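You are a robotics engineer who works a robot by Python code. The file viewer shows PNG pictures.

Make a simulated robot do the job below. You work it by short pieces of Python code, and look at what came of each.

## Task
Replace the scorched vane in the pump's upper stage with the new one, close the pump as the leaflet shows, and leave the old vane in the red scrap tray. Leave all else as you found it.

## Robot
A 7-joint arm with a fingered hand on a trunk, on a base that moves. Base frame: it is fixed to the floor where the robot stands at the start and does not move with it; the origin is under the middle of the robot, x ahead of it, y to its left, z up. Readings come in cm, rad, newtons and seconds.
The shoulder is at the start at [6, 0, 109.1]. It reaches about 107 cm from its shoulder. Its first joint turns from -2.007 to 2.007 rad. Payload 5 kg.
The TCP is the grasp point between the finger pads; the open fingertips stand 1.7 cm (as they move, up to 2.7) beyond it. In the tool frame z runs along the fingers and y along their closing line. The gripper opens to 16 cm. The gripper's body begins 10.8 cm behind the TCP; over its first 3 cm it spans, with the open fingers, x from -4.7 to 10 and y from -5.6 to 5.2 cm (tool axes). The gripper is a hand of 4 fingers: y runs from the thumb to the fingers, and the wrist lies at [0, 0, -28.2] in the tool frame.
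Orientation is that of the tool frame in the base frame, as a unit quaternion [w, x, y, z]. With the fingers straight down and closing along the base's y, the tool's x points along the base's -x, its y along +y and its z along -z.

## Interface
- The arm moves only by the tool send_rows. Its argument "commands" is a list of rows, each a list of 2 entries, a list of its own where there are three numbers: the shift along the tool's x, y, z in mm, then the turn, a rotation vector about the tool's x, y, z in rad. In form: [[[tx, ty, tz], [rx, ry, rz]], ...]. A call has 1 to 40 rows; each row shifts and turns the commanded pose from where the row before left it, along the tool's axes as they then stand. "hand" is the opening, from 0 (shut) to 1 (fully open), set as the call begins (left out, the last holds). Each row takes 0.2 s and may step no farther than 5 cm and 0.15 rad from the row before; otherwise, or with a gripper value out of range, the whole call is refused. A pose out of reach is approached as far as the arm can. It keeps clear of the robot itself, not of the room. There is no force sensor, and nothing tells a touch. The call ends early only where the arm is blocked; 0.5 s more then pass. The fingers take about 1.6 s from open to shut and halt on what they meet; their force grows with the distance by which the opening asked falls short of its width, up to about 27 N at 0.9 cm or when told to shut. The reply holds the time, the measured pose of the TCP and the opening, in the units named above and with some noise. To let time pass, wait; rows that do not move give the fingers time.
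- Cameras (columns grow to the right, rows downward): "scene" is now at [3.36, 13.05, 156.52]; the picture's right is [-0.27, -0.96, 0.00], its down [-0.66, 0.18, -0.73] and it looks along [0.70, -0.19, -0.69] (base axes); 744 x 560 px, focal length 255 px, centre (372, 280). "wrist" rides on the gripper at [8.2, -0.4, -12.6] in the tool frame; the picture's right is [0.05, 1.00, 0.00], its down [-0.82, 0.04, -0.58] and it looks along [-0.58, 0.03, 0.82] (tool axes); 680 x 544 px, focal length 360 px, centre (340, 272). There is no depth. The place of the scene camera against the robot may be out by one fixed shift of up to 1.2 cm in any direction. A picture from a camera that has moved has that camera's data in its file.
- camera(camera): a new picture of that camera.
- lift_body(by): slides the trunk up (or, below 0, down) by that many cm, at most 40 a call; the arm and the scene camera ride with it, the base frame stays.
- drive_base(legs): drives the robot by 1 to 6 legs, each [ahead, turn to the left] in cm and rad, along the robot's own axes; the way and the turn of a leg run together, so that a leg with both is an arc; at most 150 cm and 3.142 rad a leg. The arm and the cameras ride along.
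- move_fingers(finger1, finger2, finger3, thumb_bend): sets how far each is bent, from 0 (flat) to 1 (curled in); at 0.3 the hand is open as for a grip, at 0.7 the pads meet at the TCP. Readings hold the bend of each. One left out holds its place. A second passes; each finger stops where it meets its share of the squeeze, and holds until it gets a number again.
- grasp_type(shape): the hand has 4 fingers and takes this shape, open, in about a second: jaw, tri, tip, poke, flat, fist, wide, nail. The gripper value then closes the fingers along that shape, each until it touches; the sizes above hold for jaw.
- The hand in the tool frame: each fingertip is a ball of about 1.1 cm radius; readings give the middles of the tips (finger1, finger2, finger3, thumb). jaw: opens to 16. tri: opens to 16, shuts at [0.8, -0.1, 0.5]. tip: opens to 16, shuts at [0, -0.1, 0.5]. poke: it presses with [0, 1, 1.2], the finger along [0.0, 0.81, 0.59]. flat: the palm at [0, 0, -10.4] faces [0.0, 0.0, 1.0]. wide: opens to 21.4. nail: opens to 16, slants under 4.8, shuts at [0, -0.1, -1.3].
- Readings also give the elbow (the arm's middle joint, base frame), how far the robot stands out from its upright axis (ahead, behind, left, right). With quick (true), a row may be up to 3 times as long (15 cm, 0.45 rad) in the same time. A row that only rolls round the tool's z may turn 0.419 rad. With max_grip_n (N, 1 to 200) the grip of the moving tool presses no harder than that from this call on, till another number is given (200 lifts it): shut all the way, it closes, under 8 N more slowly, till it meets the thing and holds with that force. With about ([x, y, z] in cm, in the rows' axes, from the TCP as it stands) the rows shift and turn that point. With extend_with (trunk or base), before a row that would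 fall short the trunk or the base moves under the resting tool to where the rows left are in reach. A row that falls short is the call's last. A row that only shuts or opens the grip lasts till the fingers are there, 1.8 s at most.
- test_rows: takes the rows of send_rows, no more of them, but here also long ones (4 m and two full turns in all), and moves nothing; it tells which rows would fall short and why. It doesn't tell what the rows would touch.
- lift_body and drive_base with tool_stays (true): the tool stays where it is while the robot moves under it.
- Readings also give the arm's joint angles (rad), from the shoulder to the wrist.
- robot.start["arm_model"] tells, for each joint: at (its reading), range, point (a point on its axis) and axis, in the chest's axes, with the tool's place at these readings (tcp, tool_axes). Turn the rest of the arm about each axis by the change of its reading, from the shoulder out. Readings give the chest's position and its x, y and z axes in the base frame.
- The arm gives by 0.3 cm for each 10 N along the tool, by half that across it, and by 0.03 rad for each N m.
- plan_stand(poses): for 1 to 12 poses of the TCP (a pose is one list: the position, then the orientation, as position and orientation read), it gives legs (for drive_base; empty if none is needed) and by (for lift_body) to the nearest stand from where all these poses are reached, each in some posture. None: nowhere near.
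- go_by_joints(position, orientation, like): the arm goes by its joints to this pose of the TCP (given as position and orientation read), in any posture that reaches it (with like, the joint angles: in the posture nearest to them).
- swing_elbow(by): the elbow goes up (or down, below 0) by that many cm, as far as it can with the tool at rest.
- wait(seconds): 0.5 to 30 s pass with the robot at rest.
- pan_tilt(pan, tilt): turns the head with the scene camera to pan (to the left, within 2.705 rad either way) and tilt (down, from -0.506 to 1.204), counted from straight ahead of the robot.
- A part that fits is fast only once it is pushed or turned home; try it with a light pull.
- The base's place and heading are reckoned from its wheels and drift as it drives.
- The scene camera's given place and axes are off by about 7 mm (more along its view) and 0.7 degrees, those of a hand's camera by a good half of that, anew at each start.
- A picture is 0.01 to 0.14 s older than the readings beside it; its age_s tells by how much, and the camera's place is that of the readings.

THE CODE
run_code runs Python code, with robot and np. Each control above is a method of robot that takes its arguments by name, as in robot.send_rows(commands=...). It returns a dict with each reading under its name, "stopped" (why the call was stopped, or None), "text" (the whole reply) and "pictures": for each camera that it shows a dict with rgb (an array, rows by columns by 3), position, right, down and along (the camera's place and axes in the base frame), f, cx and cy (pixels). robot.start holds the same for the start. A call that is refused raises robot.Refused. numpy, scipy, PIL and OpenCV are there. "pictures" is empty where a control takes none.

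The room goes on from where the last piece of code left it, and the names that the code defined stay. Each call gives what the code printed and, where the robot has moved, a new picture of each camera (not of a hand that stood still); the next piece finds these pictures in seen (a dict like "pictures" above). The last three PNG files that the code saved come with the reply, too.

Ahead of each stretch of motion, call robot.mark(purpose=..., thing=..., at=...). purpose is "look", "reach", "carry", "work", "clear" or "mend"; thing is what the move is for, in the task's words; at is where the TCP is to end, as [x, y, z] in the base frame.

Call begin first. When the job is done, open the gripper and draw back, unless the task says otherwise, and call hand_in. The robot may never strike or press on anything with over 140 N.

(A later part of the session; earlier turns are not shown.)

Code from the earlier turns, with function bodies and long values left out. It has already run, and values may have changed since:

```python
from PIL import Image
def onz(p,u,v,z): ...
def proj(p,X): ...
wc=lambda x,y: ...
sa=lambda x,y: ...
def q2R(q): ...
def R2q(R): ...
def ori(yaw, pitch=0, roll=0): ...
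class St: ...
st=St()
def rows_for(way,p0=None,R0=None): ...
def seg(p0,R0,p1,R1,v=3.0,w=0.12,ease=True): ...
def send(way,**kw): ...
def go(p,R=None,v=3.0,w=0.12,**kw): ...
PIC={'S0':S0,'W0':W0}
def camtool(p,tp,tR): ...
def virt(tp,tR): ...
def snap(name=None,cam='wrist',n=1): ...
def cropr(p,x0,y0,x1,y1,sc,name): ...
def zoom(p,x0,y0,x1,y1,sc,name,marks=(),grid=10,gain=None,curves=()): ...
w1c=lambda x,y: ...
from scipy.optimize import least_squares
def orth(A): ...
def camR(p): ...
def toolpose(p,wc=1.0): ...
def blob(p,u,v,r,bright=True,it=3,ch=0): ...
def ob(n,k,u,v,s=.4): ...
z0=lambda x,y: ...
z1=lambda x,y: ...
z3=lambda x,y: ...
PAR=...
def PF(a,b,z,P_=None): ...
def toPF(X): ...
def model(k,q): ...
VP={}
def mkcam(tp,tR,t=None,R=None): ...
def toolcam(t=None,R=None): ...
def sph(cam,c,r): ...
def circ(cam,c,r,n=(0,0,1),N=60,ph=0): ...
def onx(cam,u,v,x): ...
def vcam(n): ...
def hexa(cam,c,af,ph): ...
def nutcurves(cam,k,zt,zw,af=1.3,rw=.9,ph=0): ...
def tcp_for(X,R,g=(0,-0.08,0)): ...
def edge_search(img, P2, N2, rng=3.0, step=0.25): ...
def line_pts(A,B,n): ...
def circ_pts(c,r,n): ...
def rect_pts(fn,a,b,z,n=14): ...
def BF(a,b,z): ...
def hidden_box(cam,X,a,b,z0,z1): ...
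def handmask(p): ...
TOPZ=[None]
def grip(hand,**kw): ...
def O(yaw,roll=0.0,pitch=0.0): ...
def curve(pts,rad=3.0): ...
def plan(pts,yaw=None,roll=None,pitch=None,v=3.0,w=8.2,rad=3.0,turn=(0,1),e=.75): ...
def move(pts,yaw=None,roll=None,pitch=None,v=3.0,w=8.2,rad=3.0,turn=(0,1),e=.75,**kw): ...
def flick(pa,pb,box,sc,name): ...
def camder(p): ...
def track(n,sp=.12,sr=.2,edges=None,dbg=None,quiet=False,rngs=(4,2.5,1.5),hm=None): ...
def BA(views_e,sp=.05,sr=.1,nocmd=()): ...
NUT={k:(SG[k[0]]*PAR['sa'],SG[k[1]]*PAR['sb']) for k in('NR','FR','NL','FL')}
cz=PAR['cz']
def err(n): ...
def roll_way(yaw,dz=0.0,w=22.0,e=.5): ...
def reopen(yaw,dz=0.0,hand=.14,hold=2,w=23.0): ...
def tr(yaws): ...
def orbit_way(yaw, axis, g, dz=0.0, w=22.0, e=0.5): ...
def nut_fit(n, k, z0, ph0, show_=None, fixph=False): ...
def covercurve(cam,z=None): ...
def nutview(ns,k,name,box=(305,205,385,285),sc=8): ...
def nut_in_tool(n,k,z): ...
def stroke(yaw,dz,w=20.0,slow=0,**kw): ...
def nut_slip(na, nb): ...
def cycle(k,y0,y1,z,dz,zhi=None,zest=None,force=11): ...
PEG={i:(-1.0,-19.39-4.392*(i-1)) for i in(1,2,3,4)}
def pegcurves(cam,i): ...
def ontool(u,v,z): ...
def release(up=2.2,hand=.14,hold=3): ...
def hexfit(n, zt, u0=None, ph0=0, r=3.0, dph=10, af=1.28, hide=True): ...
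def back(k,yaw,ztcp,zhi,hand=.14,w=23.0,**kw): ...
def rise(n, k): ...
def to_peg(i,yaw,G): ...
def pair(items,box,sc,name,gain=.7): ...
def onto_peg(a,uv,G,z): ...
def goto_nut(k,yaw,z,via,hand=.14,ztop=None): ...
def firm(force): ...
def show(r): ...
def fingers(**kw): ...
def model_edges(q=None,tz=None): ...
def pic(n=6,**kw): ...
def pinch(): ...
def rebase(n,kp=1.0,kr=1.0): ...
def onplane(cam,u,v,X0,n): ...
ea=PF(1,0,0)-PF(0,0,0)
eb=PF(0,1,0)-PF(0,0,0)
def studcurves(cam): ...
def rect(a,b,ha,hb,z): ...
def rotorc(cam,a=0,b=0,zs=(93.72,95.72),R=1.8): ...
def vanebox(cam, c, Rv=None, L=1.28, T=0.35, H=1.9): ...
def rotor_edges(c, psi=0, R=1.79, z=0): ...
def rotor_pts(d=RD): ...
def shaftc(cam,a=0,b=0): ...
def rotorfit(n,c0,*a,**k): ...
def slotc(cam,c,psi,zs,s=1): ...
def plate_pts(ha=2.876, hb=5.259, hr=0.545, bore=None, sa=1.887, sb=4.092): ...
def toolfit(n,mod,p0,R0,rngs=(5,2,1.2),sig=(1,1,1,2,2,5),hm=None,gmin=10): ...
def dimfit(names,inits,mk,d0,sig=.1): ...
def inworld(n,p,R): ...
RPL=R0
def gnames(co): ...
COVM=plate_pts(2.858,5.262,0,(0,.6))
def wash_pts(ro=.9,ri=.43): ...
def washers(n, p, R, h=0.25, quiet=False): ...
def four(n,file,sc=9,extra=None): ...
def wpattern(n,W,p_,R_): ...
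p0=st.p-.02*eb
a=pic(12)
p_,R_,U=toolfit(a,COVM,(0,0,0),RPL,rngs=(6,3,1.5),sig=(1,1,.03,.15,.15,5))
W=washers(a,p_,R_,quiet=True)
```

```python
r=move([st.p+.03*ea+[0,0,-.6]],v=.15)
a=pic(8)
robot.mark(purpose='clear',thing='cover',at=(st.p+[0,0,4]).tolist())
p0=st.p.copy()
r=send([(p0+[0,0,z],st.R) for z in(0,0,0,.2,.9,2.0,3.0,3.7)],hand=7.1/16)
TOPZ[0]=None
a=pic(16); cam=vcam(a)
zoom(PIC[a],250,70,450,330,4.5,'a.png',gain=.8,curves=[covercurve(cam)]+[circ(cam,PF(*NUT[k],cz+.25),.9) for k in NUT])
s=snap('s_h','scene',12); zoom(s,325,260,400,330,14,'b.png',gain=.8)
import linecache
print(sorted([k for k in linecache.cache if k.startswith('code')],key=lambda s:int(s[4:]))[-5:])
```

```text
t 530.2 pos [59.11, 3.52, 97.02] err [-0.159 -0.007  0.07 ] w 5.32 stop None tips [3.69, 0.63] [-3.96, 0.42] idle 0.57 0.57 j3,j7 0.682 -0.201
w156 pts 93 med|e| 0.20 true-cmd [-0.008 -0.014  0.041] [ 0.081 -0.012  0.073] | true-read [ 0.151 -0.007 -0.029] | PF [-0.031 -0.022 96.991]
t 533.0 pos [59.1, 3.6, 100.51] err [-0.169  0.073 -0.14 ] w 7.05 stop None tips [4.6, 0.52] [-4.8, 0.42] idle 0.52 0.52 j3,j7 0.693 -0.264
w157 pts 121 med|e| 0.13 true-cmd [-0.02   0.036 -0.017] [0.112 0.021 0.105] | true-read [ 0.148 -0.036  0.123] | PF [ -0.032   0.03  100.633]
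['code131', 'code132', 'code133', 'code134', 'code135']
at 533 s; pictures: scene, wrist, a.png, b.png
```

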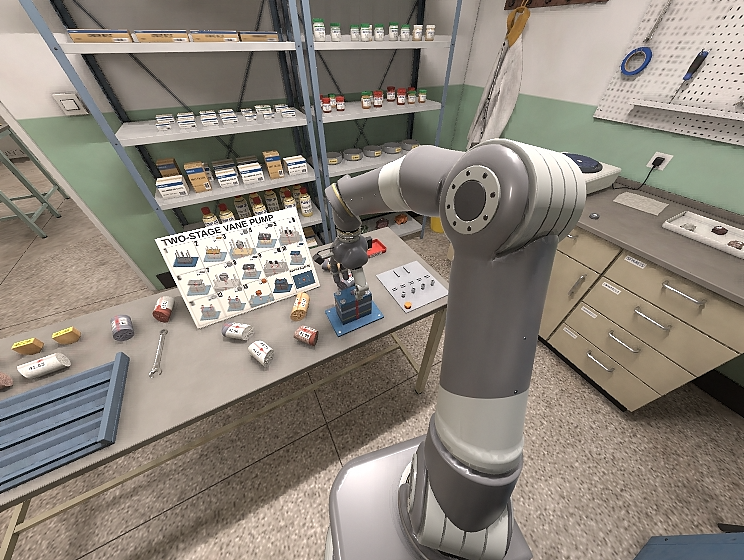

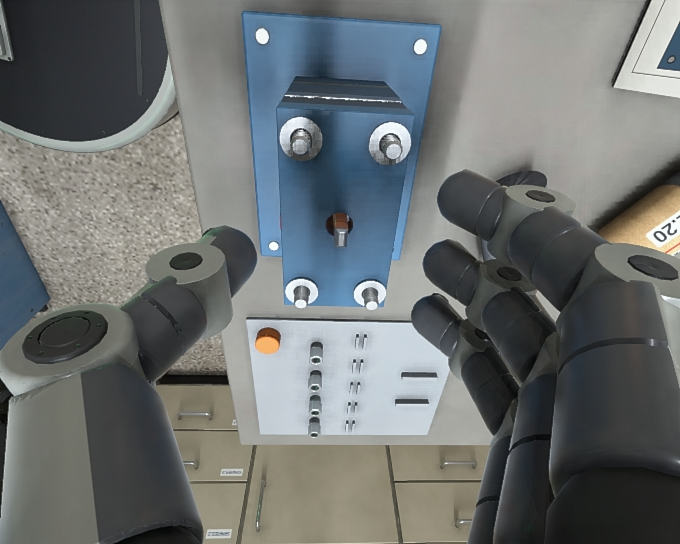

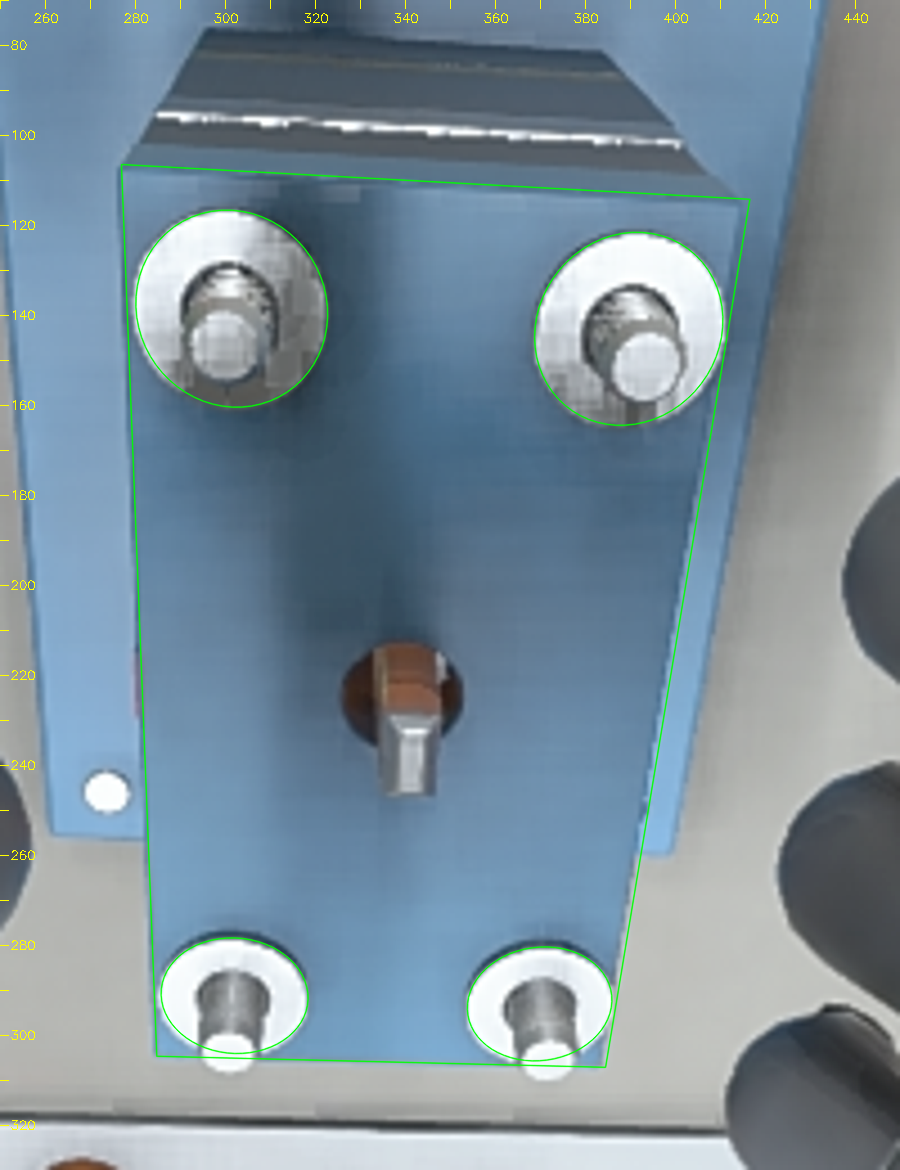

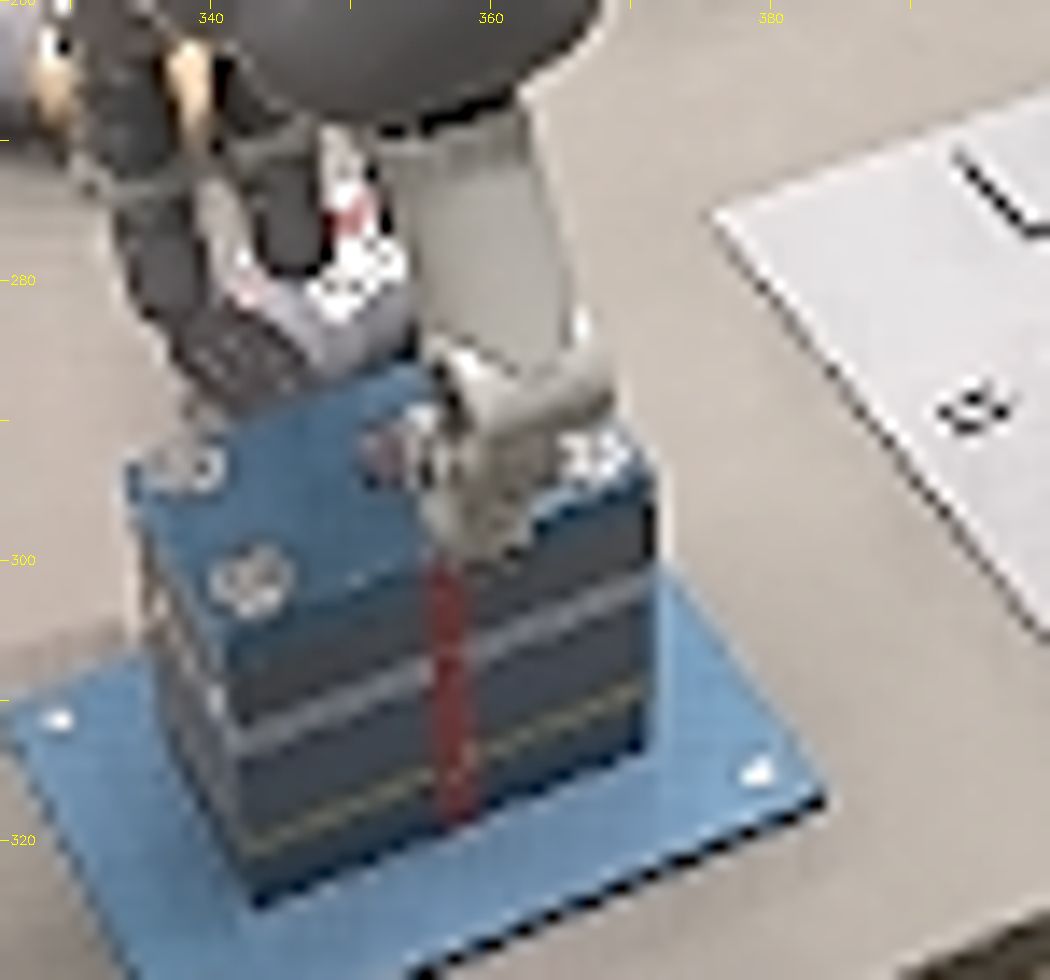

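```python
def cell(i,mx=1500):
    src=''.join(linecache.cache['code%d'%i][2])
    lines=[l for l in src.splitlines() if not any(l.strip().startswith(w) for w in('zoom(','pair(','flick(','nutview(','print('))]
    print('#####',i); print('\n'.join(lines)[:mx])
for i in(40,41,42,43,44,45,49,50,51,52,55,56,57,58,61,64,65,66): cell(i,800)
```

```text
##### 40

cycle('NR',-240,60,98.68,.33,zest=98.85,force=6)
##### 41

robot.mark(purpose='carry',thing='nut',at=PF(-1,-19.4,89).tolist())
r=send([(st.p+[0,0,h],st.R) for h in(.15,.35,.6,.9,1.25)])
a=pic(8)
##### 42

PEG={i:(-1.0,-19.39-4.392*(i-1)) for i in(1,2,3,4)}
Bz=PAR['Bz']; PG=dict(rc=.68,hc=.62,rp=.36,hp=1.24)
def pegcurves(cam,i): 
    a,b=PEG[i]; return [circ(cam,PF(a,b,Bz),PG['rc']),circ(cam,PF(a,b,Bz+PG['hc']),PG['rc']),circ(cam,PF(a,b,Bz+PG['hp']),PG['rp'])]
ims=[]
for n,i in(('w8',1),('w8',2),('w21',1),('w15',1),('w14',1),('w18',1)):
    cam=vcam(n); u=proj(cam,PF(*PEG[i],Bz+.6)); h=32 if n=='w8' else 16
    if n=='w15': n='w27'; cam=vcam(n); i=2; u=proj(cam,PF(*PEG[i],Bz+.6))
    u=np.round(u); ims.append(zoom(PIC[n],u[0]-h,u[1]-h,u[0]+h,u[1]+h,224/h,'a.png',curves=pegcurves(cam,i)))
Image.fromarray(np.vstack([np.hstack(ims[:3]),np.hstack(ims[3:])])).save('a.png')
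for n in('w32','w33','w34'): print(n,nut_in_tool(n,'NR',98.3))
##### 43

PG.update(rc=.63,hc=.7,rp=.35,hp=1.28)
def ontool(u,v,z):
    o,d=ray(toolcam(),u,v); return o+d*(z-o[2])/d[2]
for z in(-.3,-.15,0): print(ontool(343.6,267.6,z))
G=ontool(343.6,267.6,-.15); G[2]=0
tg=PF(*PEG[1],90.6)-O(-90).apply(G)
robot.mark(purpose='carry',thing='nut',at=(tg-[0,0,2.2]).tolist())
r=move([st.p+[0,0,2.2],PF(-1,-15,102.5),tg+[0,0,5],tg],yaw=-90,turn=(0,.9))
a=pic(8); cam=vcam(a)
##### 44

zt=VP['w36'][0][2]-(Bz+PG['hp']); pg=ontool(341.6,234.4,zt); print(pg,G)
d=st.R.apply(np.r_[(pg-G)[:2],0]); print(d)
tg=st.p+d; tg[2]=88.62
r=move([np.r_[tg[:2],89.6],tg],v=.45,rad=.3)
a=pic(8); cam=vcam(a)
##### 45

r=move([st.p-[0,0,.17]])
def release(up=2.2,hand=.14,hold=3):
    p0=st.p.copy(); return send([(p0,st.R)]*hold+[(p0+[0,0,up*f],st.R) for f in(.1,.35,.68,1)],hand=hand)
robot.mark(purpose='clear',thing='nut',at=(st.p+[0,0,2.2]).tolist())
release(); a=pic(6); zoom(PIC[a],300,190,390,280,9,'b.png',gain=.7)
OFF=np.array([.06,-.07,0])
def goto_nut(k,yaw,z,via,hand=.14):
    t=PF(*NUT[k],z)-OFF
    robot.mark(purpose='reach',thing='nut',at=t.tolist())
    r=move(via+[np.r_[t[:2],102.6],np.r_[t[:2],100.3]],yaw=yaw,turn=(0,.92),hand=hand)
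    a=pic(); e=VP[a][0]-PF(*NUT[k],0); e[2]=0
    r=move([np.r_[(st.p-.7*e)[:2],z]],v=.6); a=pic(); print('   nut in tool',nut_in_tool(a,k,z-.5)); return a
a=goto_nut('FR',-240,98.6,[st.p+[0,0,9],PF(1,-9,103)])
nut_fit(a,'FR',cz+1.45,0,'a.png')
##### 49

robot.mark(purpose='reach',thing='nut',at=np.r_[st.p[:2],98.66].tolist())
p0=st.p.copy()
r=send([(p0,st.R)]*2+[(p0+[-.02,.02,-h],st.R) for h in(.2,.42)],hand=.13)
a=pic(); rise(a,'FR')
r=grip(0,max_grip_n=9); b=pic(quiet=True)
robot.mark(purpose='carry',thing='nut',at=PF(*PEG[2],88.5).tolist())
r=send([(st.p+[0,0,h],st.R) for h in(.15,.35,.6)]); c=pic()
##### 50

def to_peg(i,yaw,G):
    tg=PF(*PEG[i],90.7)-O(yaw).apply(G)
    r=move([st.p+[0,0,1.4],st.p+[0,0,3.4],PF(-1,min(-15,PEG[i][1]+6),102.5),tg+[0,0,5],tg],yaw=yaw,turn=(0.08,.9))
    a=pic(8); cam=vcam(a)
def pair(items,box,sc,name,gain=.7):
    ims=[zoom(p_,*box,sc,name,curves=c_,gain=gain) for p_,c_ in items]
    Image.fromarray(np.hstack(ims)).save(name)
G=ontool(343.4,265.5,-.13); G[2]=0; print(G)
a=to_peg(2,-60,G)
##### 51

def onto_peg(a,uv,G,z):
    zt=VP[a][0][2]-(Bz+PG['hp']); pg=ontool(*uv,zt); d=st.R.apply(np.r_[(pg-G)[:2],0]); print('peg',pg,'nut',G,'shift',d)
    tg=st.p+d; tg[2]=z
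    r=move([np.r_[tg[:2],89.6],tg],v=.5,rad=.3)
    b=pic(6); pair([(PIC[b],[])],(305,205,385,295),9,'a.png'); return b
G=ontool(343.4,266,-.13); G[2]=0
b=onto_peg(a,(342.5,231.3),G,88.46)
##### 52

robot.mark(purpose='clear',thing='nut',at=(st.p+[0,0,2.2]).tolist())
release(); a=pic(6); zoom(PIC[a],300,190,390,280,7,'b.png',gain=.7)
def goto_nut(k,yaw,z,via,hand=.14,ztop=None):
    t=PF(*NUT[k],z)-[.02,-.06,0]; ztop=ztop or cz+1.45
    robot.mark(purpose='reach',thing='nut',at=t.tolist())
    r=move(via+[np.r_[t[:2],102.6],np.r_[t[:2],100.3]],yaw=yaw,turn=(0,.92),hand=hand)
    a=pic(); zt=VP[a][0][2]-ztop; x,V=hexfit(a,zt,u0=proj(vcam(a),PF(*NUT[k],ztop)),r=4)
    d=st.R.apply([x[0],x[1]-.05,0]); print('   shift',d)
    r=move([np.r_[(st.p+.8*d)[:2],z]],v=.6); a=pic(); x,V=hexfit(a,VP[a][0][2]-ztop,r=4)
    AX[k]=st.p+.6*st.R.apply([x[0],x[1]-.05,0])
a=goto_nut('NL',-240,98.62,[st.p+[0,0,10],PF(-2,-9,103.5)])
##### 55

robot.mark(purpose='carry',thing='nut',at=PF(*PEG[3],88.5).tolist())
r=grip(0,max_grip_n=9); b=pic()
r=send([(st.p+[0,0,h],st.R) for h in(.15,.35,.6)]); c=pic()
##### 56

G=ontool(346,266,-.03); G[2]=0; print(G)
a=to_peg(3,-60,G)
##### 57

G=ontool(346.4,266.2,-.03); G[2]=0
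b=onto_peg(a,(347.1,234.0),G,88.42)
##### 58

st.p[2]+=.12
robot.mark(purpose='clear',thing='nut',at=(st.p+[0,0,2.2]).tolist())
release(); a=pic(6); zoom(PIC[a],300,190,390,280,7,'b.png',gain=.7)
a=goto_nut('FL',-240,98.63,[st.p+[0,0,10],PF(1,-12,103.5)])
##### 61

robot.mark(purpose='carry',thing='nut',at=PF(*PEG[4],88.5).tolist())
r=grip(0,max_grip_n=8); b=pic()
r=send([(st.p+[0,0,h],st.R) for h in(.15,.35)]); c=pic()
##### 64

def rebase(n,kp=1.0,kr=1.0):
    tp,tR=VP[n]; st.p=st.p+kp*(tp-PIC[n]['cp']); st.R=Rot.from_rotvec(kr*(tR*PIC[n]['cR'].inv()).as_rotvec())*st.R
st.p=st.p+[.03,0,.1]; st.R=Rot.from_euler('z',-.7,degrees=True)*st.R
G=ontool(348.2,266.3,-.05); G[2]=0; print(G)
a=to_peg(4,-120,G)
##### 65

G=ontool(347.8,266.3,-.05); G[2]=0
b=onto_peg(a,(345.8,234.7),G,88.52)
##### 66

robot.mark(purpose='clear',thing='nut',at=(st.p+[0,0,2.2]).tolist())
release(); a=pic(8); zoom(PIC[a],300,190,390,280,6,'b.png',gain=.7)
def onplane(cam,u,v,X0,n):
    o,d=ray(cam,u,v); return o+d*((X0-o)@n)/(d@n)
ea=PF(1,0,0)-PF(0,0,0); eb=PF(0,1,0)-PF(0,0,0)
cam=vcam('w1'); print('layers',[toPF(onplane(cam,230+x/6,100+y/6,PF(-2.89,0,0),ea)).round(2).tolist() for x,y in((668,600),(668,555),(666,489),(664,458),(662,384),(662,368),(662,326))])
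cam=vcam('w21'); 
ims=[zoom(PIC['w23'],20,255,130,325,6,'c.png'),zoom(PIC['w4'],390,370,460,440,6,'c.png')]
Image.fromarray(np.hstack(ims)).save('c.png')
at 533 s; pictures: none, as the robot has not moved
```

```python
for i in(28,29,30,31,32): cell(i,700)
print([ (n,np.round(toPF(VP[n][0]),2).tolist()) for n in list(VP)[:22]])
zoom(PIC['w12'],240,150,450,330,6,'a.png',gain=.7)
```

```text
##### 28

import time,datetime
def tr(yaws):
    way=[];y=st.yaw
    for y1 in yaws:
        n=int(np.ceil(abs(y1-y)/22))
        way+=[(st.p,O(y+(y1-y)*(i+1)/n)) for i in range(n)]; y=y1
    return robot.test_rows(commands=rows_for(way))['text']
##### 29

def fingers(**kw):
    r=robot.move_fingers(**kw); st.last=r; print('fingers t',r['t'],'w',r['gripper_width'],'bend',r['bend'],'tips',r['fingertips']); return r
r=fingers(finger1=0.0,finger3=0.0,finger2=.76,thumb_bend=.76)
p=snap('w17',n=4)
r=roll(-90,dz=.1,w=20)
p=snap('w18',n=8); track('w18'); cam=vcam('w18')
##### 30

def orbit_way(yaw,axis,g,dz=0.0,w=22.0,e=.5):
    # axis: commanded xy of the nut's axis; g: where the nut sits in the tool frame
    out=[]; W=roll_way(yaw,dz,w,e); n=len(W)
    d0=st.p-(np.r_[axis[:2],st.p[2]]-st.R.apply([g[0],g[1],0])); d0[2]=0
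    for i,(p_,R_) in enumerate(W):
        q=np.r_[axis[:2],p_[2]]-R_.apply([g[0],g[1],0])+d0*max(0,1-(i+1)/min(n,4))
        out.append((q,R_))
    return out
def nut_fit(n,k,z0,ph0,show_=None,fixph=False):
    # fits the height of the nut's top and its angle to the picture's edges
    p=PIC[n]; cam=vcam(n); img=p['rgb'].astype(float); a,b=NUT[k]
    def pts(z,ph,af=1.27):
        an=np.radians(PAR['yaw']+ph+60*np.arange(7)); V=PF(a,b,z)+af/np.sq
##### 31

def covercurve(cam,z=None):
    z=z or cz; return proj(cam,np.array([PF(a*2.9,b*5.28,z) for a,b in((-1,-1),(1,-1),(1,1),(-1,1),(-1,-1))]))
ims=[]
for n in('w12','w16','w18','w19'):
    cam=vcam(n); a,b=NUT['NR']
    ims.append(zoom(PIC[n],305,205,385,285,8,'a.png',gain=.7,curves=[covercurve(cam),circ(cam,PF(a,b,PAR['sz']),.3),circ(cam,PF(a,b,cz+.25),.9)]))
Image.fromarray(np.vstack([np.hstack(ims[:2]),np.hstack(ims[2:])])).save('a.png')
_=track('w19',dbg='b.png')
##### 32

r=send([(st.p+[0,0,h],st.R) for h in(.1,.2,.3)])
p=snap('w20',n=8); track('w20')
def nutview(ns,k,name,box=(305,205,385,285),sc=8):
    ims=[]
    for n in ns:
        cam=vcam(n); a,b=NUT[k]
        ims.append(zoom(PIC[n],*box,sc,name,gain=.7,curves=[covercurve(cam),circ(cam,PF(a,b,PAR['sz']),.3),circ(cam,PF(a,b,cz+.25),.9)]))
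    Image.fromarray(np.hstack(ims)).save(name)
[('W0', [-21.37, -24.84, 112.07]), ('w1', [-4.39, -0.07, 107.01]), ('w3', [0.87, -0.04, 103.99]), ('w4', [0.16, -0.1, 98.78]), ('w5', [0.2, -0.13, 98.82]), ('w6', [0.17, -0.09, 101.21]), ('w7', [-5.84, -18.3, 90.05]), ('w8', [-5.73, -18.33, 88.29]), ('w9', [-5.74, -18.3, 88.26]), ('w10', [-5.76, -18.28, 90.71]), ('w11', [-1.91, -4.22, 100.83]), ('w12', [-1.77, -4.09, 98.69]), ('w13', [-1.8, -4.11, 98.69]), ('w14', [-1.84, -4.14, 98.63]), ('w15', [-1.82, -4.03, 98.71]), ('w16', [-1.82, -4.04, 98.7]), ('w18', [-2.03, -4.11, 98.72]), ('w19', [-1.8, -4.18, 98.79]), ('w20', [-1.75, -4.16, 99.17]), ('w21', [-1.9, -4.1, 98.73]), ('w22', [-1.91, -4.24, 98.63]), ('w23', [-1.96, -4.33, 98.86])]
at 533 s; pictures: a.png
```

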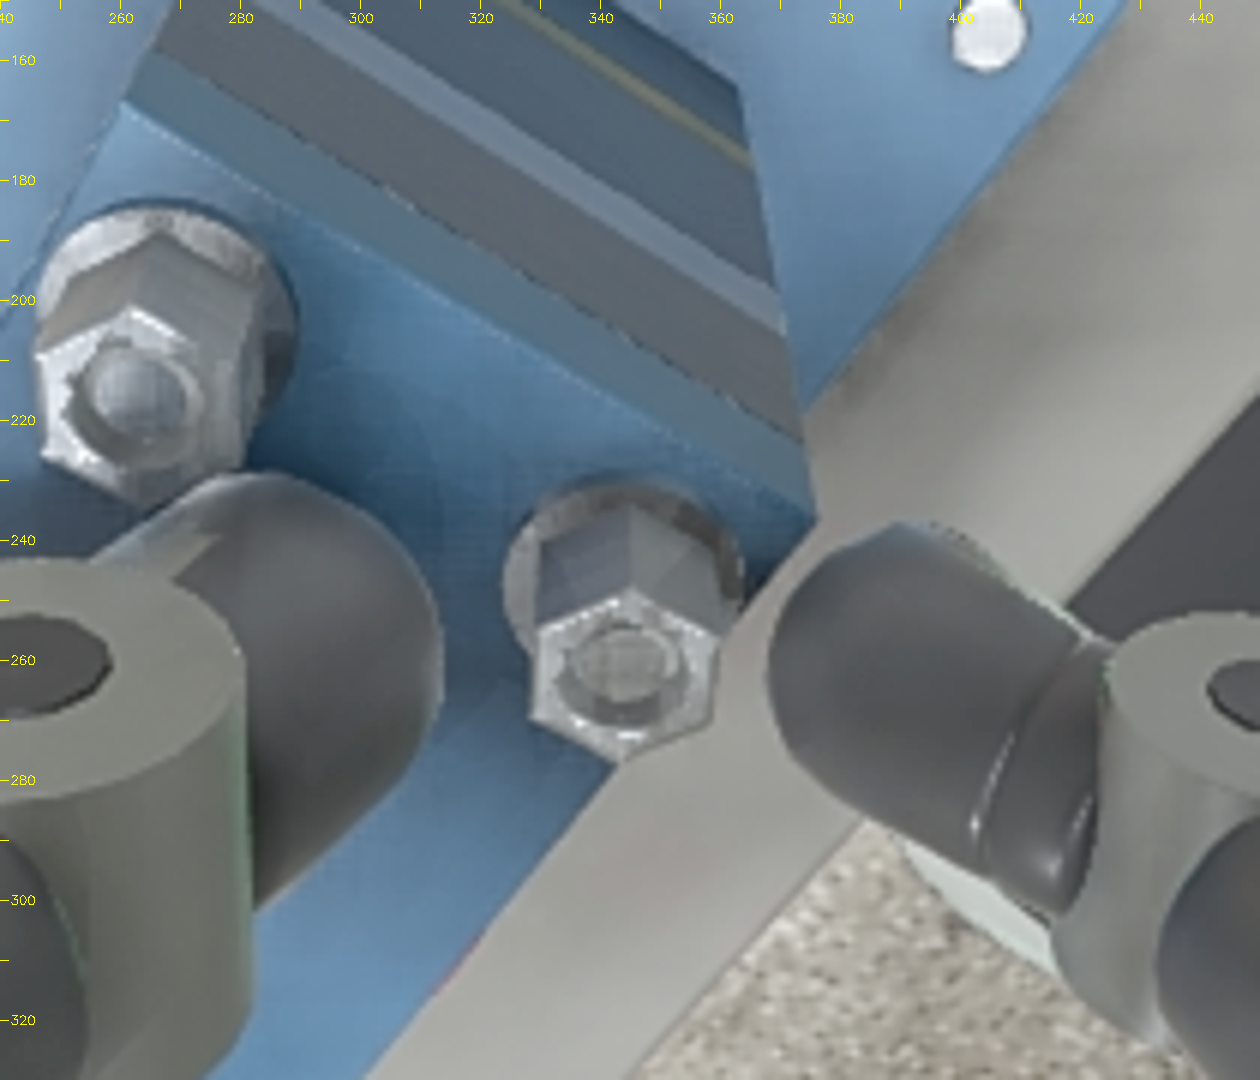

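```python
def pick_nut(i,yaw,via,z=88.5,ztop=88.55):
    t=PF(*PEG[i],z)
    robot.mark(purpose='reach',thing='nut',at=t.tolist())
    r=move(via+[np.r_[t[:2],96],np.r_[t[:2],90.7]],yaw=yaw,roll=0,turn=(0.03,.9),v=3.0,rad=3.5,hand=.14,max_grip_n=10)
    a=pic(8); zt=VP[a][0][2]-ztop; x,V=hexfit(a,zt,u0=proj(vcam(a),PF(*PEG[i],ztop)),r=4,dph=30)
    d=st.R.apply([x[0],x[1]-.03,0]); print('   shift',d)
    dy=-x[2] if abs(x[2])<31 else 0
    return a,x,V,d
r=robot.grasp_type(shape='tip'); st.last=r
rebase('w157',.5,.5)
a,x,V,d=pick_nut(1,30,[PF(-.3,-4,101.5)])
print(st.last['joint angles'],st.last['fingertips'])
zoom(PIC[a],290,185,400,285,9,'a.png',gain=.7,curves=[V])
```

```text
t 538.2 pos [62.25, -15.63, 90.68] err [-0.14  -0.005 -0.02 ] w 2.22 stop None tips [2.1, 0.6] [-2.4, 0.43] idle 0.01 0.02 j3,j7 0.881 -2.454
w158 pts 59 med|e| 0.21 true-cmd [-0.113  0.005 -0.055] [-0.129  0.005 -0.013] | true-read [ 0.027  0.01  -0.035] | PF [ -1.109 -19.361  90.645]
   hex w158 tool xy [-0.143 -0.045] angle 1.7 score 7.2
   shift [0.156 0.04  0.   ]
[0.88, 0.768, 0.881, 1.632, -1.012, 1.253, -2.454] [[2.95, 12.45, -1.51], [0.0, 2.1, 0.6], [-3.02, 12.4, -1.32], [-0.06, -2.4, 0.43]]
at 538 s; pictures: scene, wrist, a.png
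```

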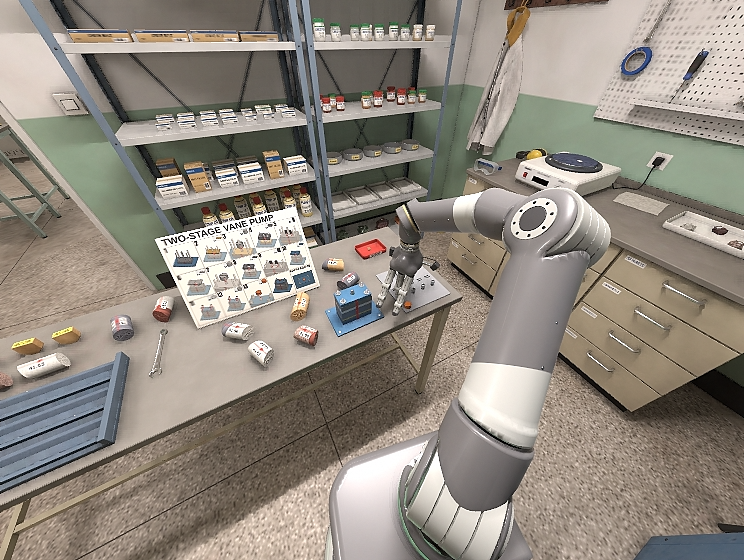

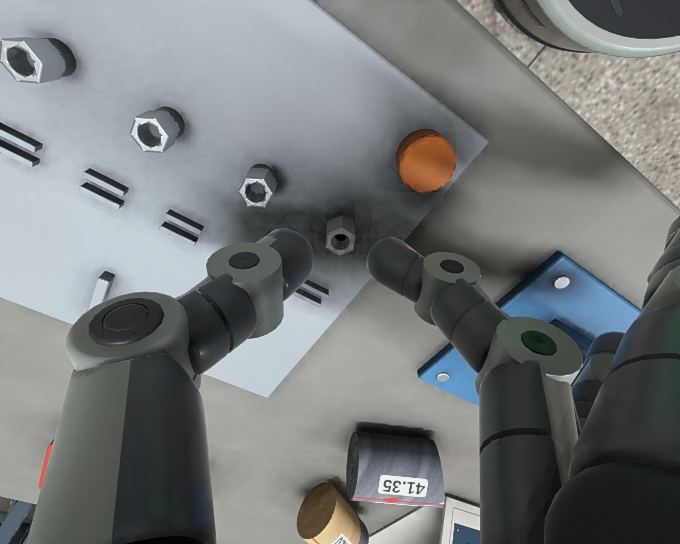

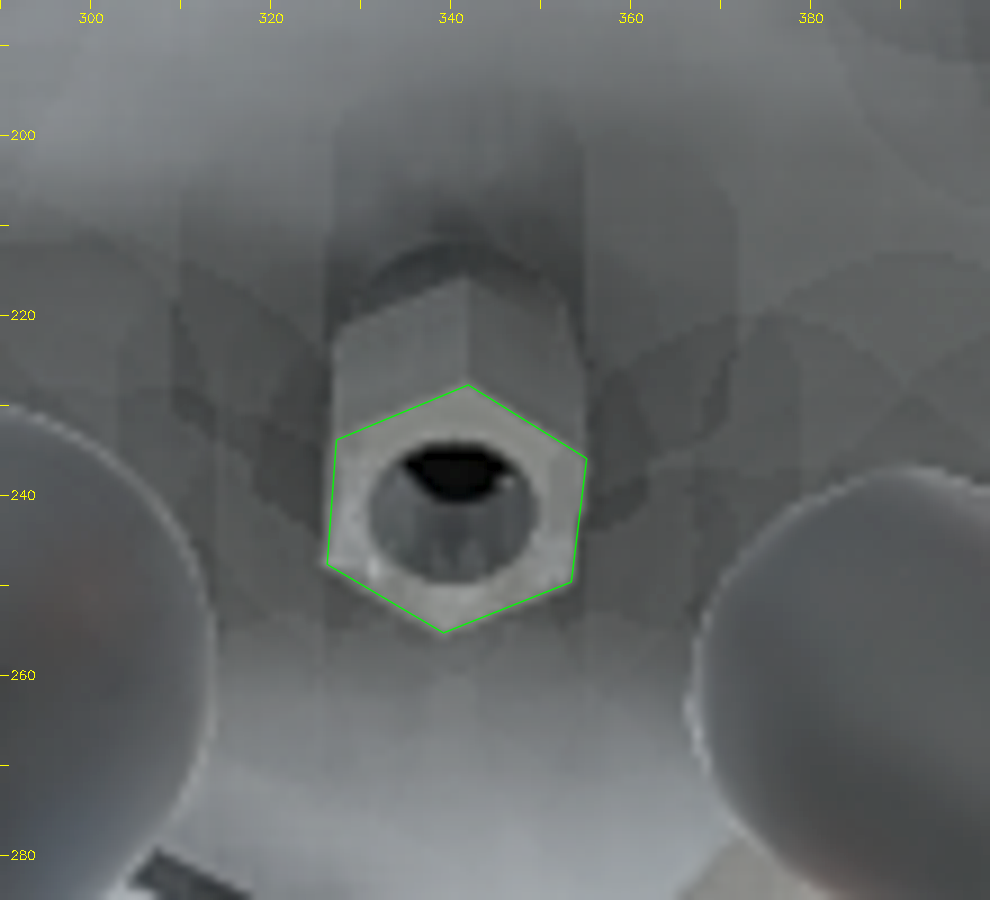

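```python
def take_nut(a,d,z=88.52,ztop=88.55,force=8):
    dz=z-VP[a][0][2]
    r=move([st.p+np.r_[.8*d[:2],dz]],v=.6)
    b=pic(6); x,V=hexfit(b,VP[b][0][2]-ztop,r=4)
    if abs(x[0])>.13 or abs(x[1]-.03)>.15:
        r=move([st.p+st.R.apply([x[0],x[1]-.03,0])*.8])
    r=firm(force)
    c=pic(8); zt=VP[c][0][2]-ztop; x,V=hexfit(c,zt,r=4)
    return b,c,x,V,zt
b,c,x,V,zt=take_nut(a,d)
robot.mark(purpose='carry',thing='nut',at=PF(*NUT['NR'],98.8).tolist())
r=send([(st.p+[0,0,h],st.R) for h in(.15,.45,.9,1.5)])
e=pic(8); x2,V2=hexfit(e,zt,r=4)
pair([(PIC[b],[]),(PIC[c],[V]),(PIC[e],[V2])],(315,215,372,290),8,'a.png'); print(zt)
```

```text
t 539.6 pos [62.47, -15.68, 88.52] err [-0.045 -0.087 -0.055] w 2.22 stop None tips [2.1, 0.6] [-2.4, 0.43] idle 0.01 0.01 j3,j7 0.859 -2.426
w159 pts 53 med|e| 0.25 true-cmd [-0.054 -0.079 -0.062] [-0.117  0.014 -0.053] | true-read [-0.009  0.008 -0.007] | PF [ -0.94  -19.451  88.513]
   hex w159 tool xy [-0.054  0.091] angle 1.8 score 6.5
t 541.7 pos [62.46, -15.65, 88.53] err [-0.055 -0.057 -0.045] w 0.92 stop None tips [1.48, 0.57] [-1.59, 0.38] idle 0.22 0.24 j3,j7 0.859 -2.424
  fingers t 542.7 bend [0.14, 0.68, 0.15, 0.68] tips [1.48, 0.57] [-1.59, 0.38]
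  fingers t 543.6 bend [0.05, 0.68, 0.07, 0.68] tips [1.48, 0.57] [-1.59, 0.38]
  fingers t 544.5 bend [0.01, 0.68, 0.07, 0.68] tips [1.48, 0.57] [-1.59, 0.38]
w160 pts 53 med|e| 0.19 true-cmd [-0.07  -0.042 -0.061] [-0.132  0.018 -0.072] | true-read [-0.016  0.025 -0.016] | PF [ -0.949 -19.411  88.514]
   hex w160 tool xy [-0.076  0.066] angle 2.1 score 6.9
t 545.7 pos [62.45, -15.54, 89.98] err [-0.065  0.053 -0.095] w 13.06 stop None tips [1.48, 0.57] [-1.59, 0.38] idle 0.01 0.07 j3,j7 0.869 -2.447
w161 pts 52 med|e| 0.18 true-cmd [-0.066 -0.029 -0.083] [-0.155  0.013 -0.049] | true-read [-0.002 -0.082  0.012] | PF [ -0.942 -19.399  89.992]
   hex w161 tool xy [-0.047  0.122] angle -4.6 score 5.3
-0.03643467220921082
at 546 s; pictures: scene, wrist, a.png
```

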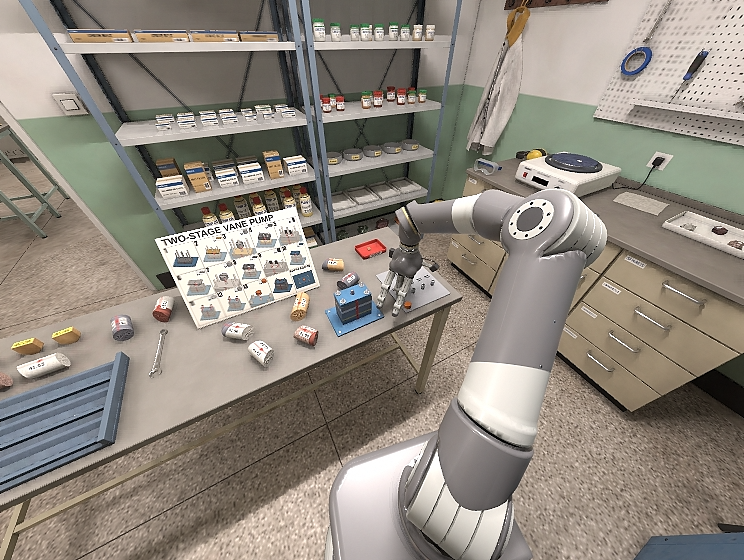

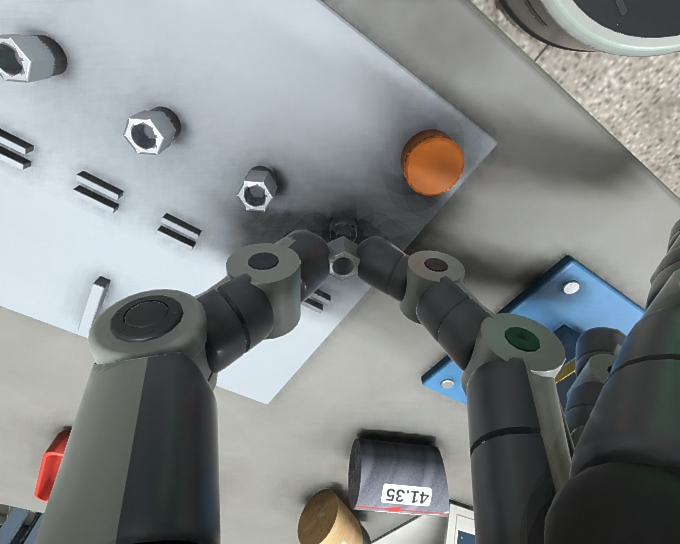

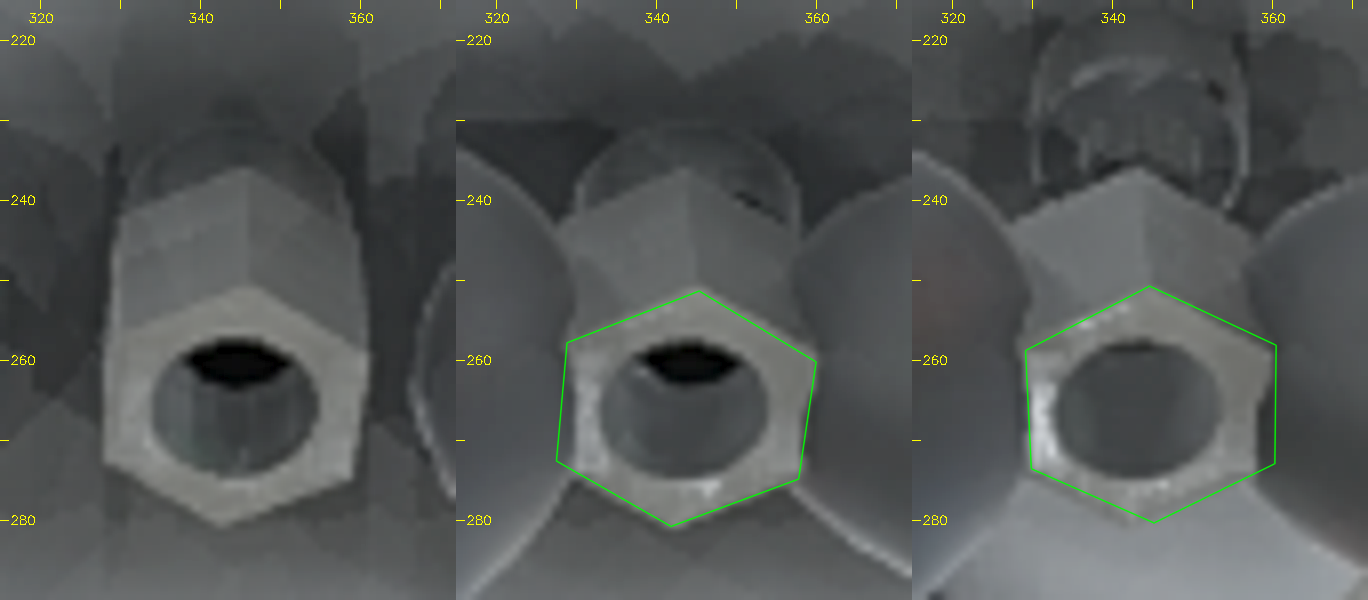

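```python
def borefit(n,zt,u0=(343.3,266.2),r0=.42):
    tc=toolcam(); img=PIC[n]['rgb'].astype(float); x=np.r_[ontool(*u0,zt)[:2],r0]; t=np.linspace(0,2*np.pi,40,endpoint=False)
    W=lambda x,dt=0:np.c_[x[0]+x[2]*np.cos(t+dt),x[1]+x[2]*np.sin(t+dt),zt+0*t]
    for rng in(3,1.5,1):
        U=proj(tc,W(x)); T=proj(tc,W(x,.01))-U; T/=np.linalg.norm(T,axis=1)[:,None]; N=np.c_[-T[:,1],T[:,0]]
        off,g=edge_search(img,U,N,rng); Uo=U+N*off[:,None]; ok=g>10
        x=least_squares(lambda x:np.r_[((proj(tc,W(x))-Uo)*N).sum(1)[ok]/.3,(x[2]-r0)/.01],x,loss='cauchy').x
    return np.r_[x[:2],zt],proj(tc,np.r_[W(x),W(x)[:1]])
def over_stud(k,g,yaw=60,via=None,z=99.85):
    t=PF(*NUT[k],z)-O(yaw).apply([g[0],g[1],0])
    r=move([st.p+[0,0,11.5]]+(via or [])+[np.r_[t[:2],102.8],t],yaw=yaw,turn=(0.1,.85),v=2.6,rad=3.0,e=.92)
    return look_stud(k,g[2])
def look_stud(k,zt,file='a.png'):
    a=pic(12); cam=vcam(a); g,Cc=borefit(a,zt)
    w=toPF(VP[a][0]+VP[a][1].apply(g)); print('   nut in tool',g,'off stud (a,b)',w[:2]-NUT[k],'nut top over seat %.2f'%(w[2]-cz-1.45))
    pair([(PIC[a],[]),(PIC[a],[Cc,circ(cam,PF(*NUT[k],cz+.25),.9),circ(cam,PF(*NUT[k],cz+.25),.4),circ(cam,PF(*NUT[k],PAR['sz']),.3)])],(312,195,376,290),10,file)
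    return a,g,w[:2]-NUT[k]
g,_=borefit(e,zt); print(g)
rebase(e,.6,.6)
a,g,off=over_stud('NR',g)
```

```text
[-0.075  0.045 -0.036]
t 549.2 pos [58.3, -0.89, 99.98] err [-0.022  0.052  0.13 ] w 13.06 stop None tips [1.48, 0.57] [-1.59, 0.38] idle 0.01 0.07 j3,j7 1.11 -2.787
w162 pts 60 med|e| 0.21 true-cmd [-0.011 -0.058  0.039] [ 0.007  0.045 -0.086] | true-read [ 0.011 -0.11  -0.091] | PF [-1.909 -4.235 99.889]
   nut in tool [-0.065  0.043 -0.036] off stud (a,b) [-0.026 -0.064] nut top over seat 1.47
at 549 s; pictures: scene, wrist, a.png
```

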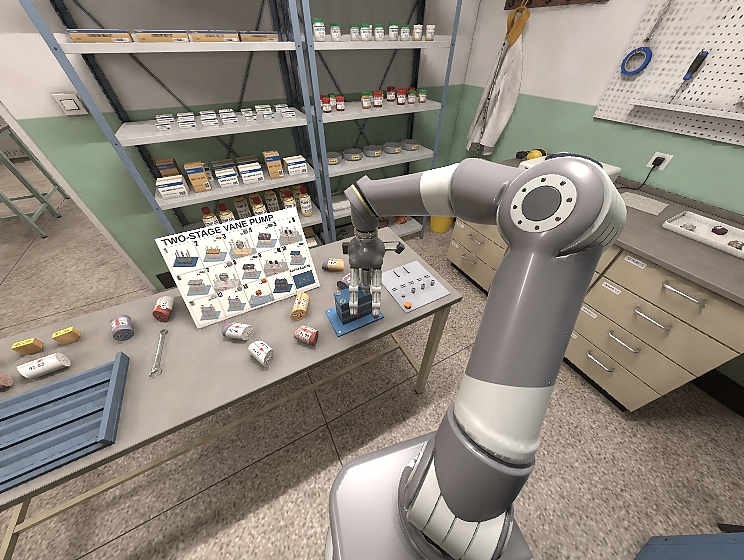

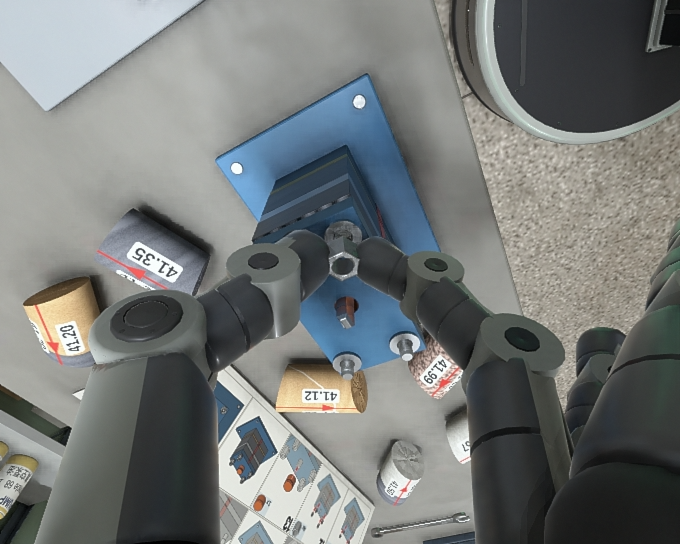

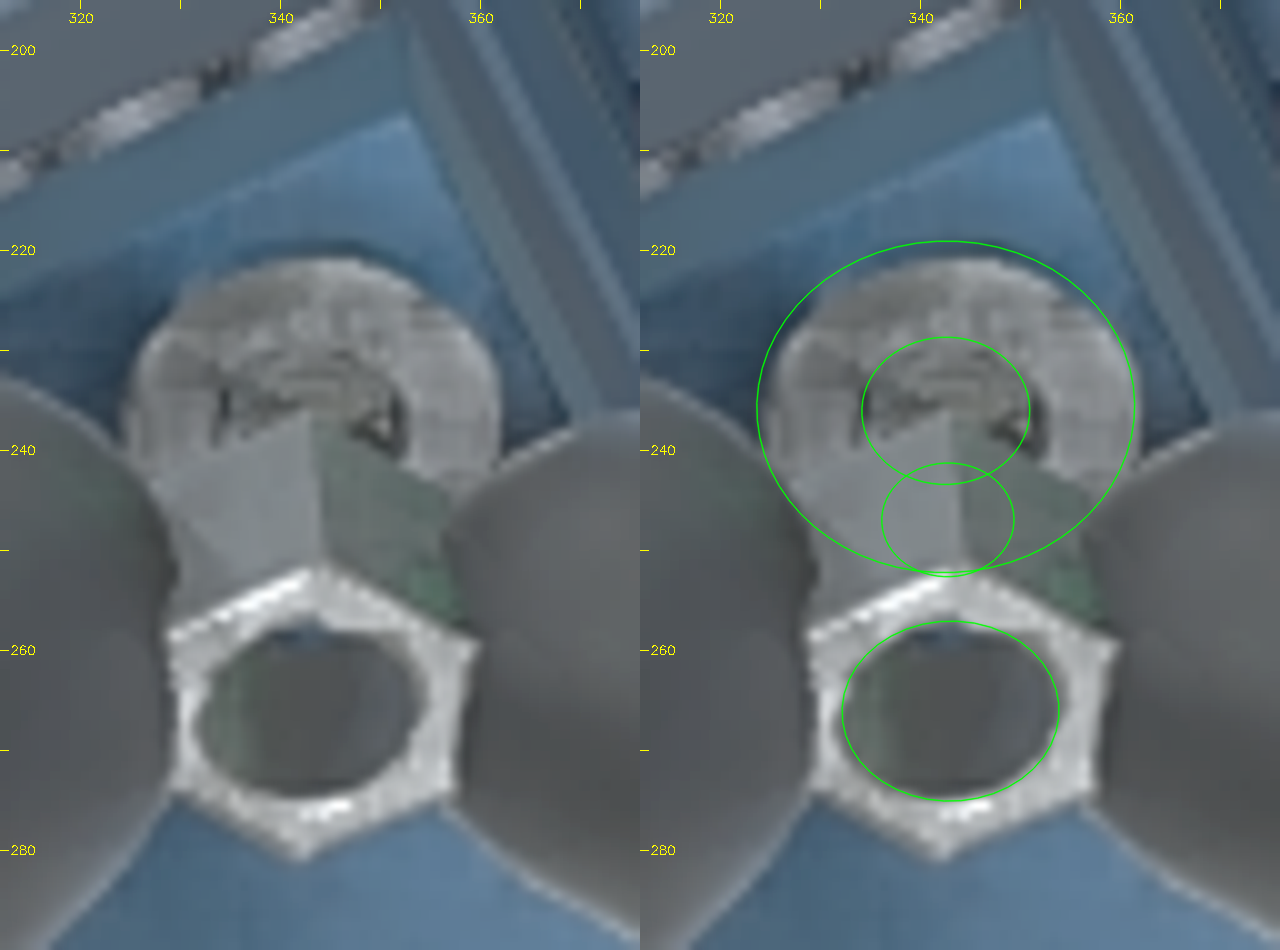

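```python
def onto_stud(k,a,g,off,bias=.06,h=.37):
    xdir=st.R.apply([1,0,0]); xdir[2]=0
    top=(VP[a][0]+VP[a][1].apply(g))[2]-cz-1.45
    p0=st.p-off[0]*ea-off[1]*eb-bias*xdir; D=top-h
    r=send([(st.p+.7*(p0-st.p)-[0,0,.08*D],st.R)]+[(p0-[0,0,f*D],st.R) for f in(.2,.34,.48,.62,.76,.9,1)])
    return look_stud(k,g[2])
a2,g2,off2=onto_stud('NR',a,g,off,bias=.07)
```

```text
t 551.1 pos [58.4, -0.82, 98.7] err [ 0.044 -0.013 -0.053] w 13.06 stop None tips [1.48, 0.57] [-1.59, 0.38] idle 0.01 0.07 j3,j7 1.1 -2.765
w163 pts 59 med|e| 0.25 true-cmd [-0.022  0.021  0.047] [ 0.022  0.024 -0.067] | true-read [-0.066  0.034  0.101] | PF [-1.842 -4.03  98.801]
   nut in tool [-0.071  0.055 -0.036] off stud (a,b) [0.034 0.151] nut top over seat 0.38
at 551 s; pictures: scene, wrist, a.png
```

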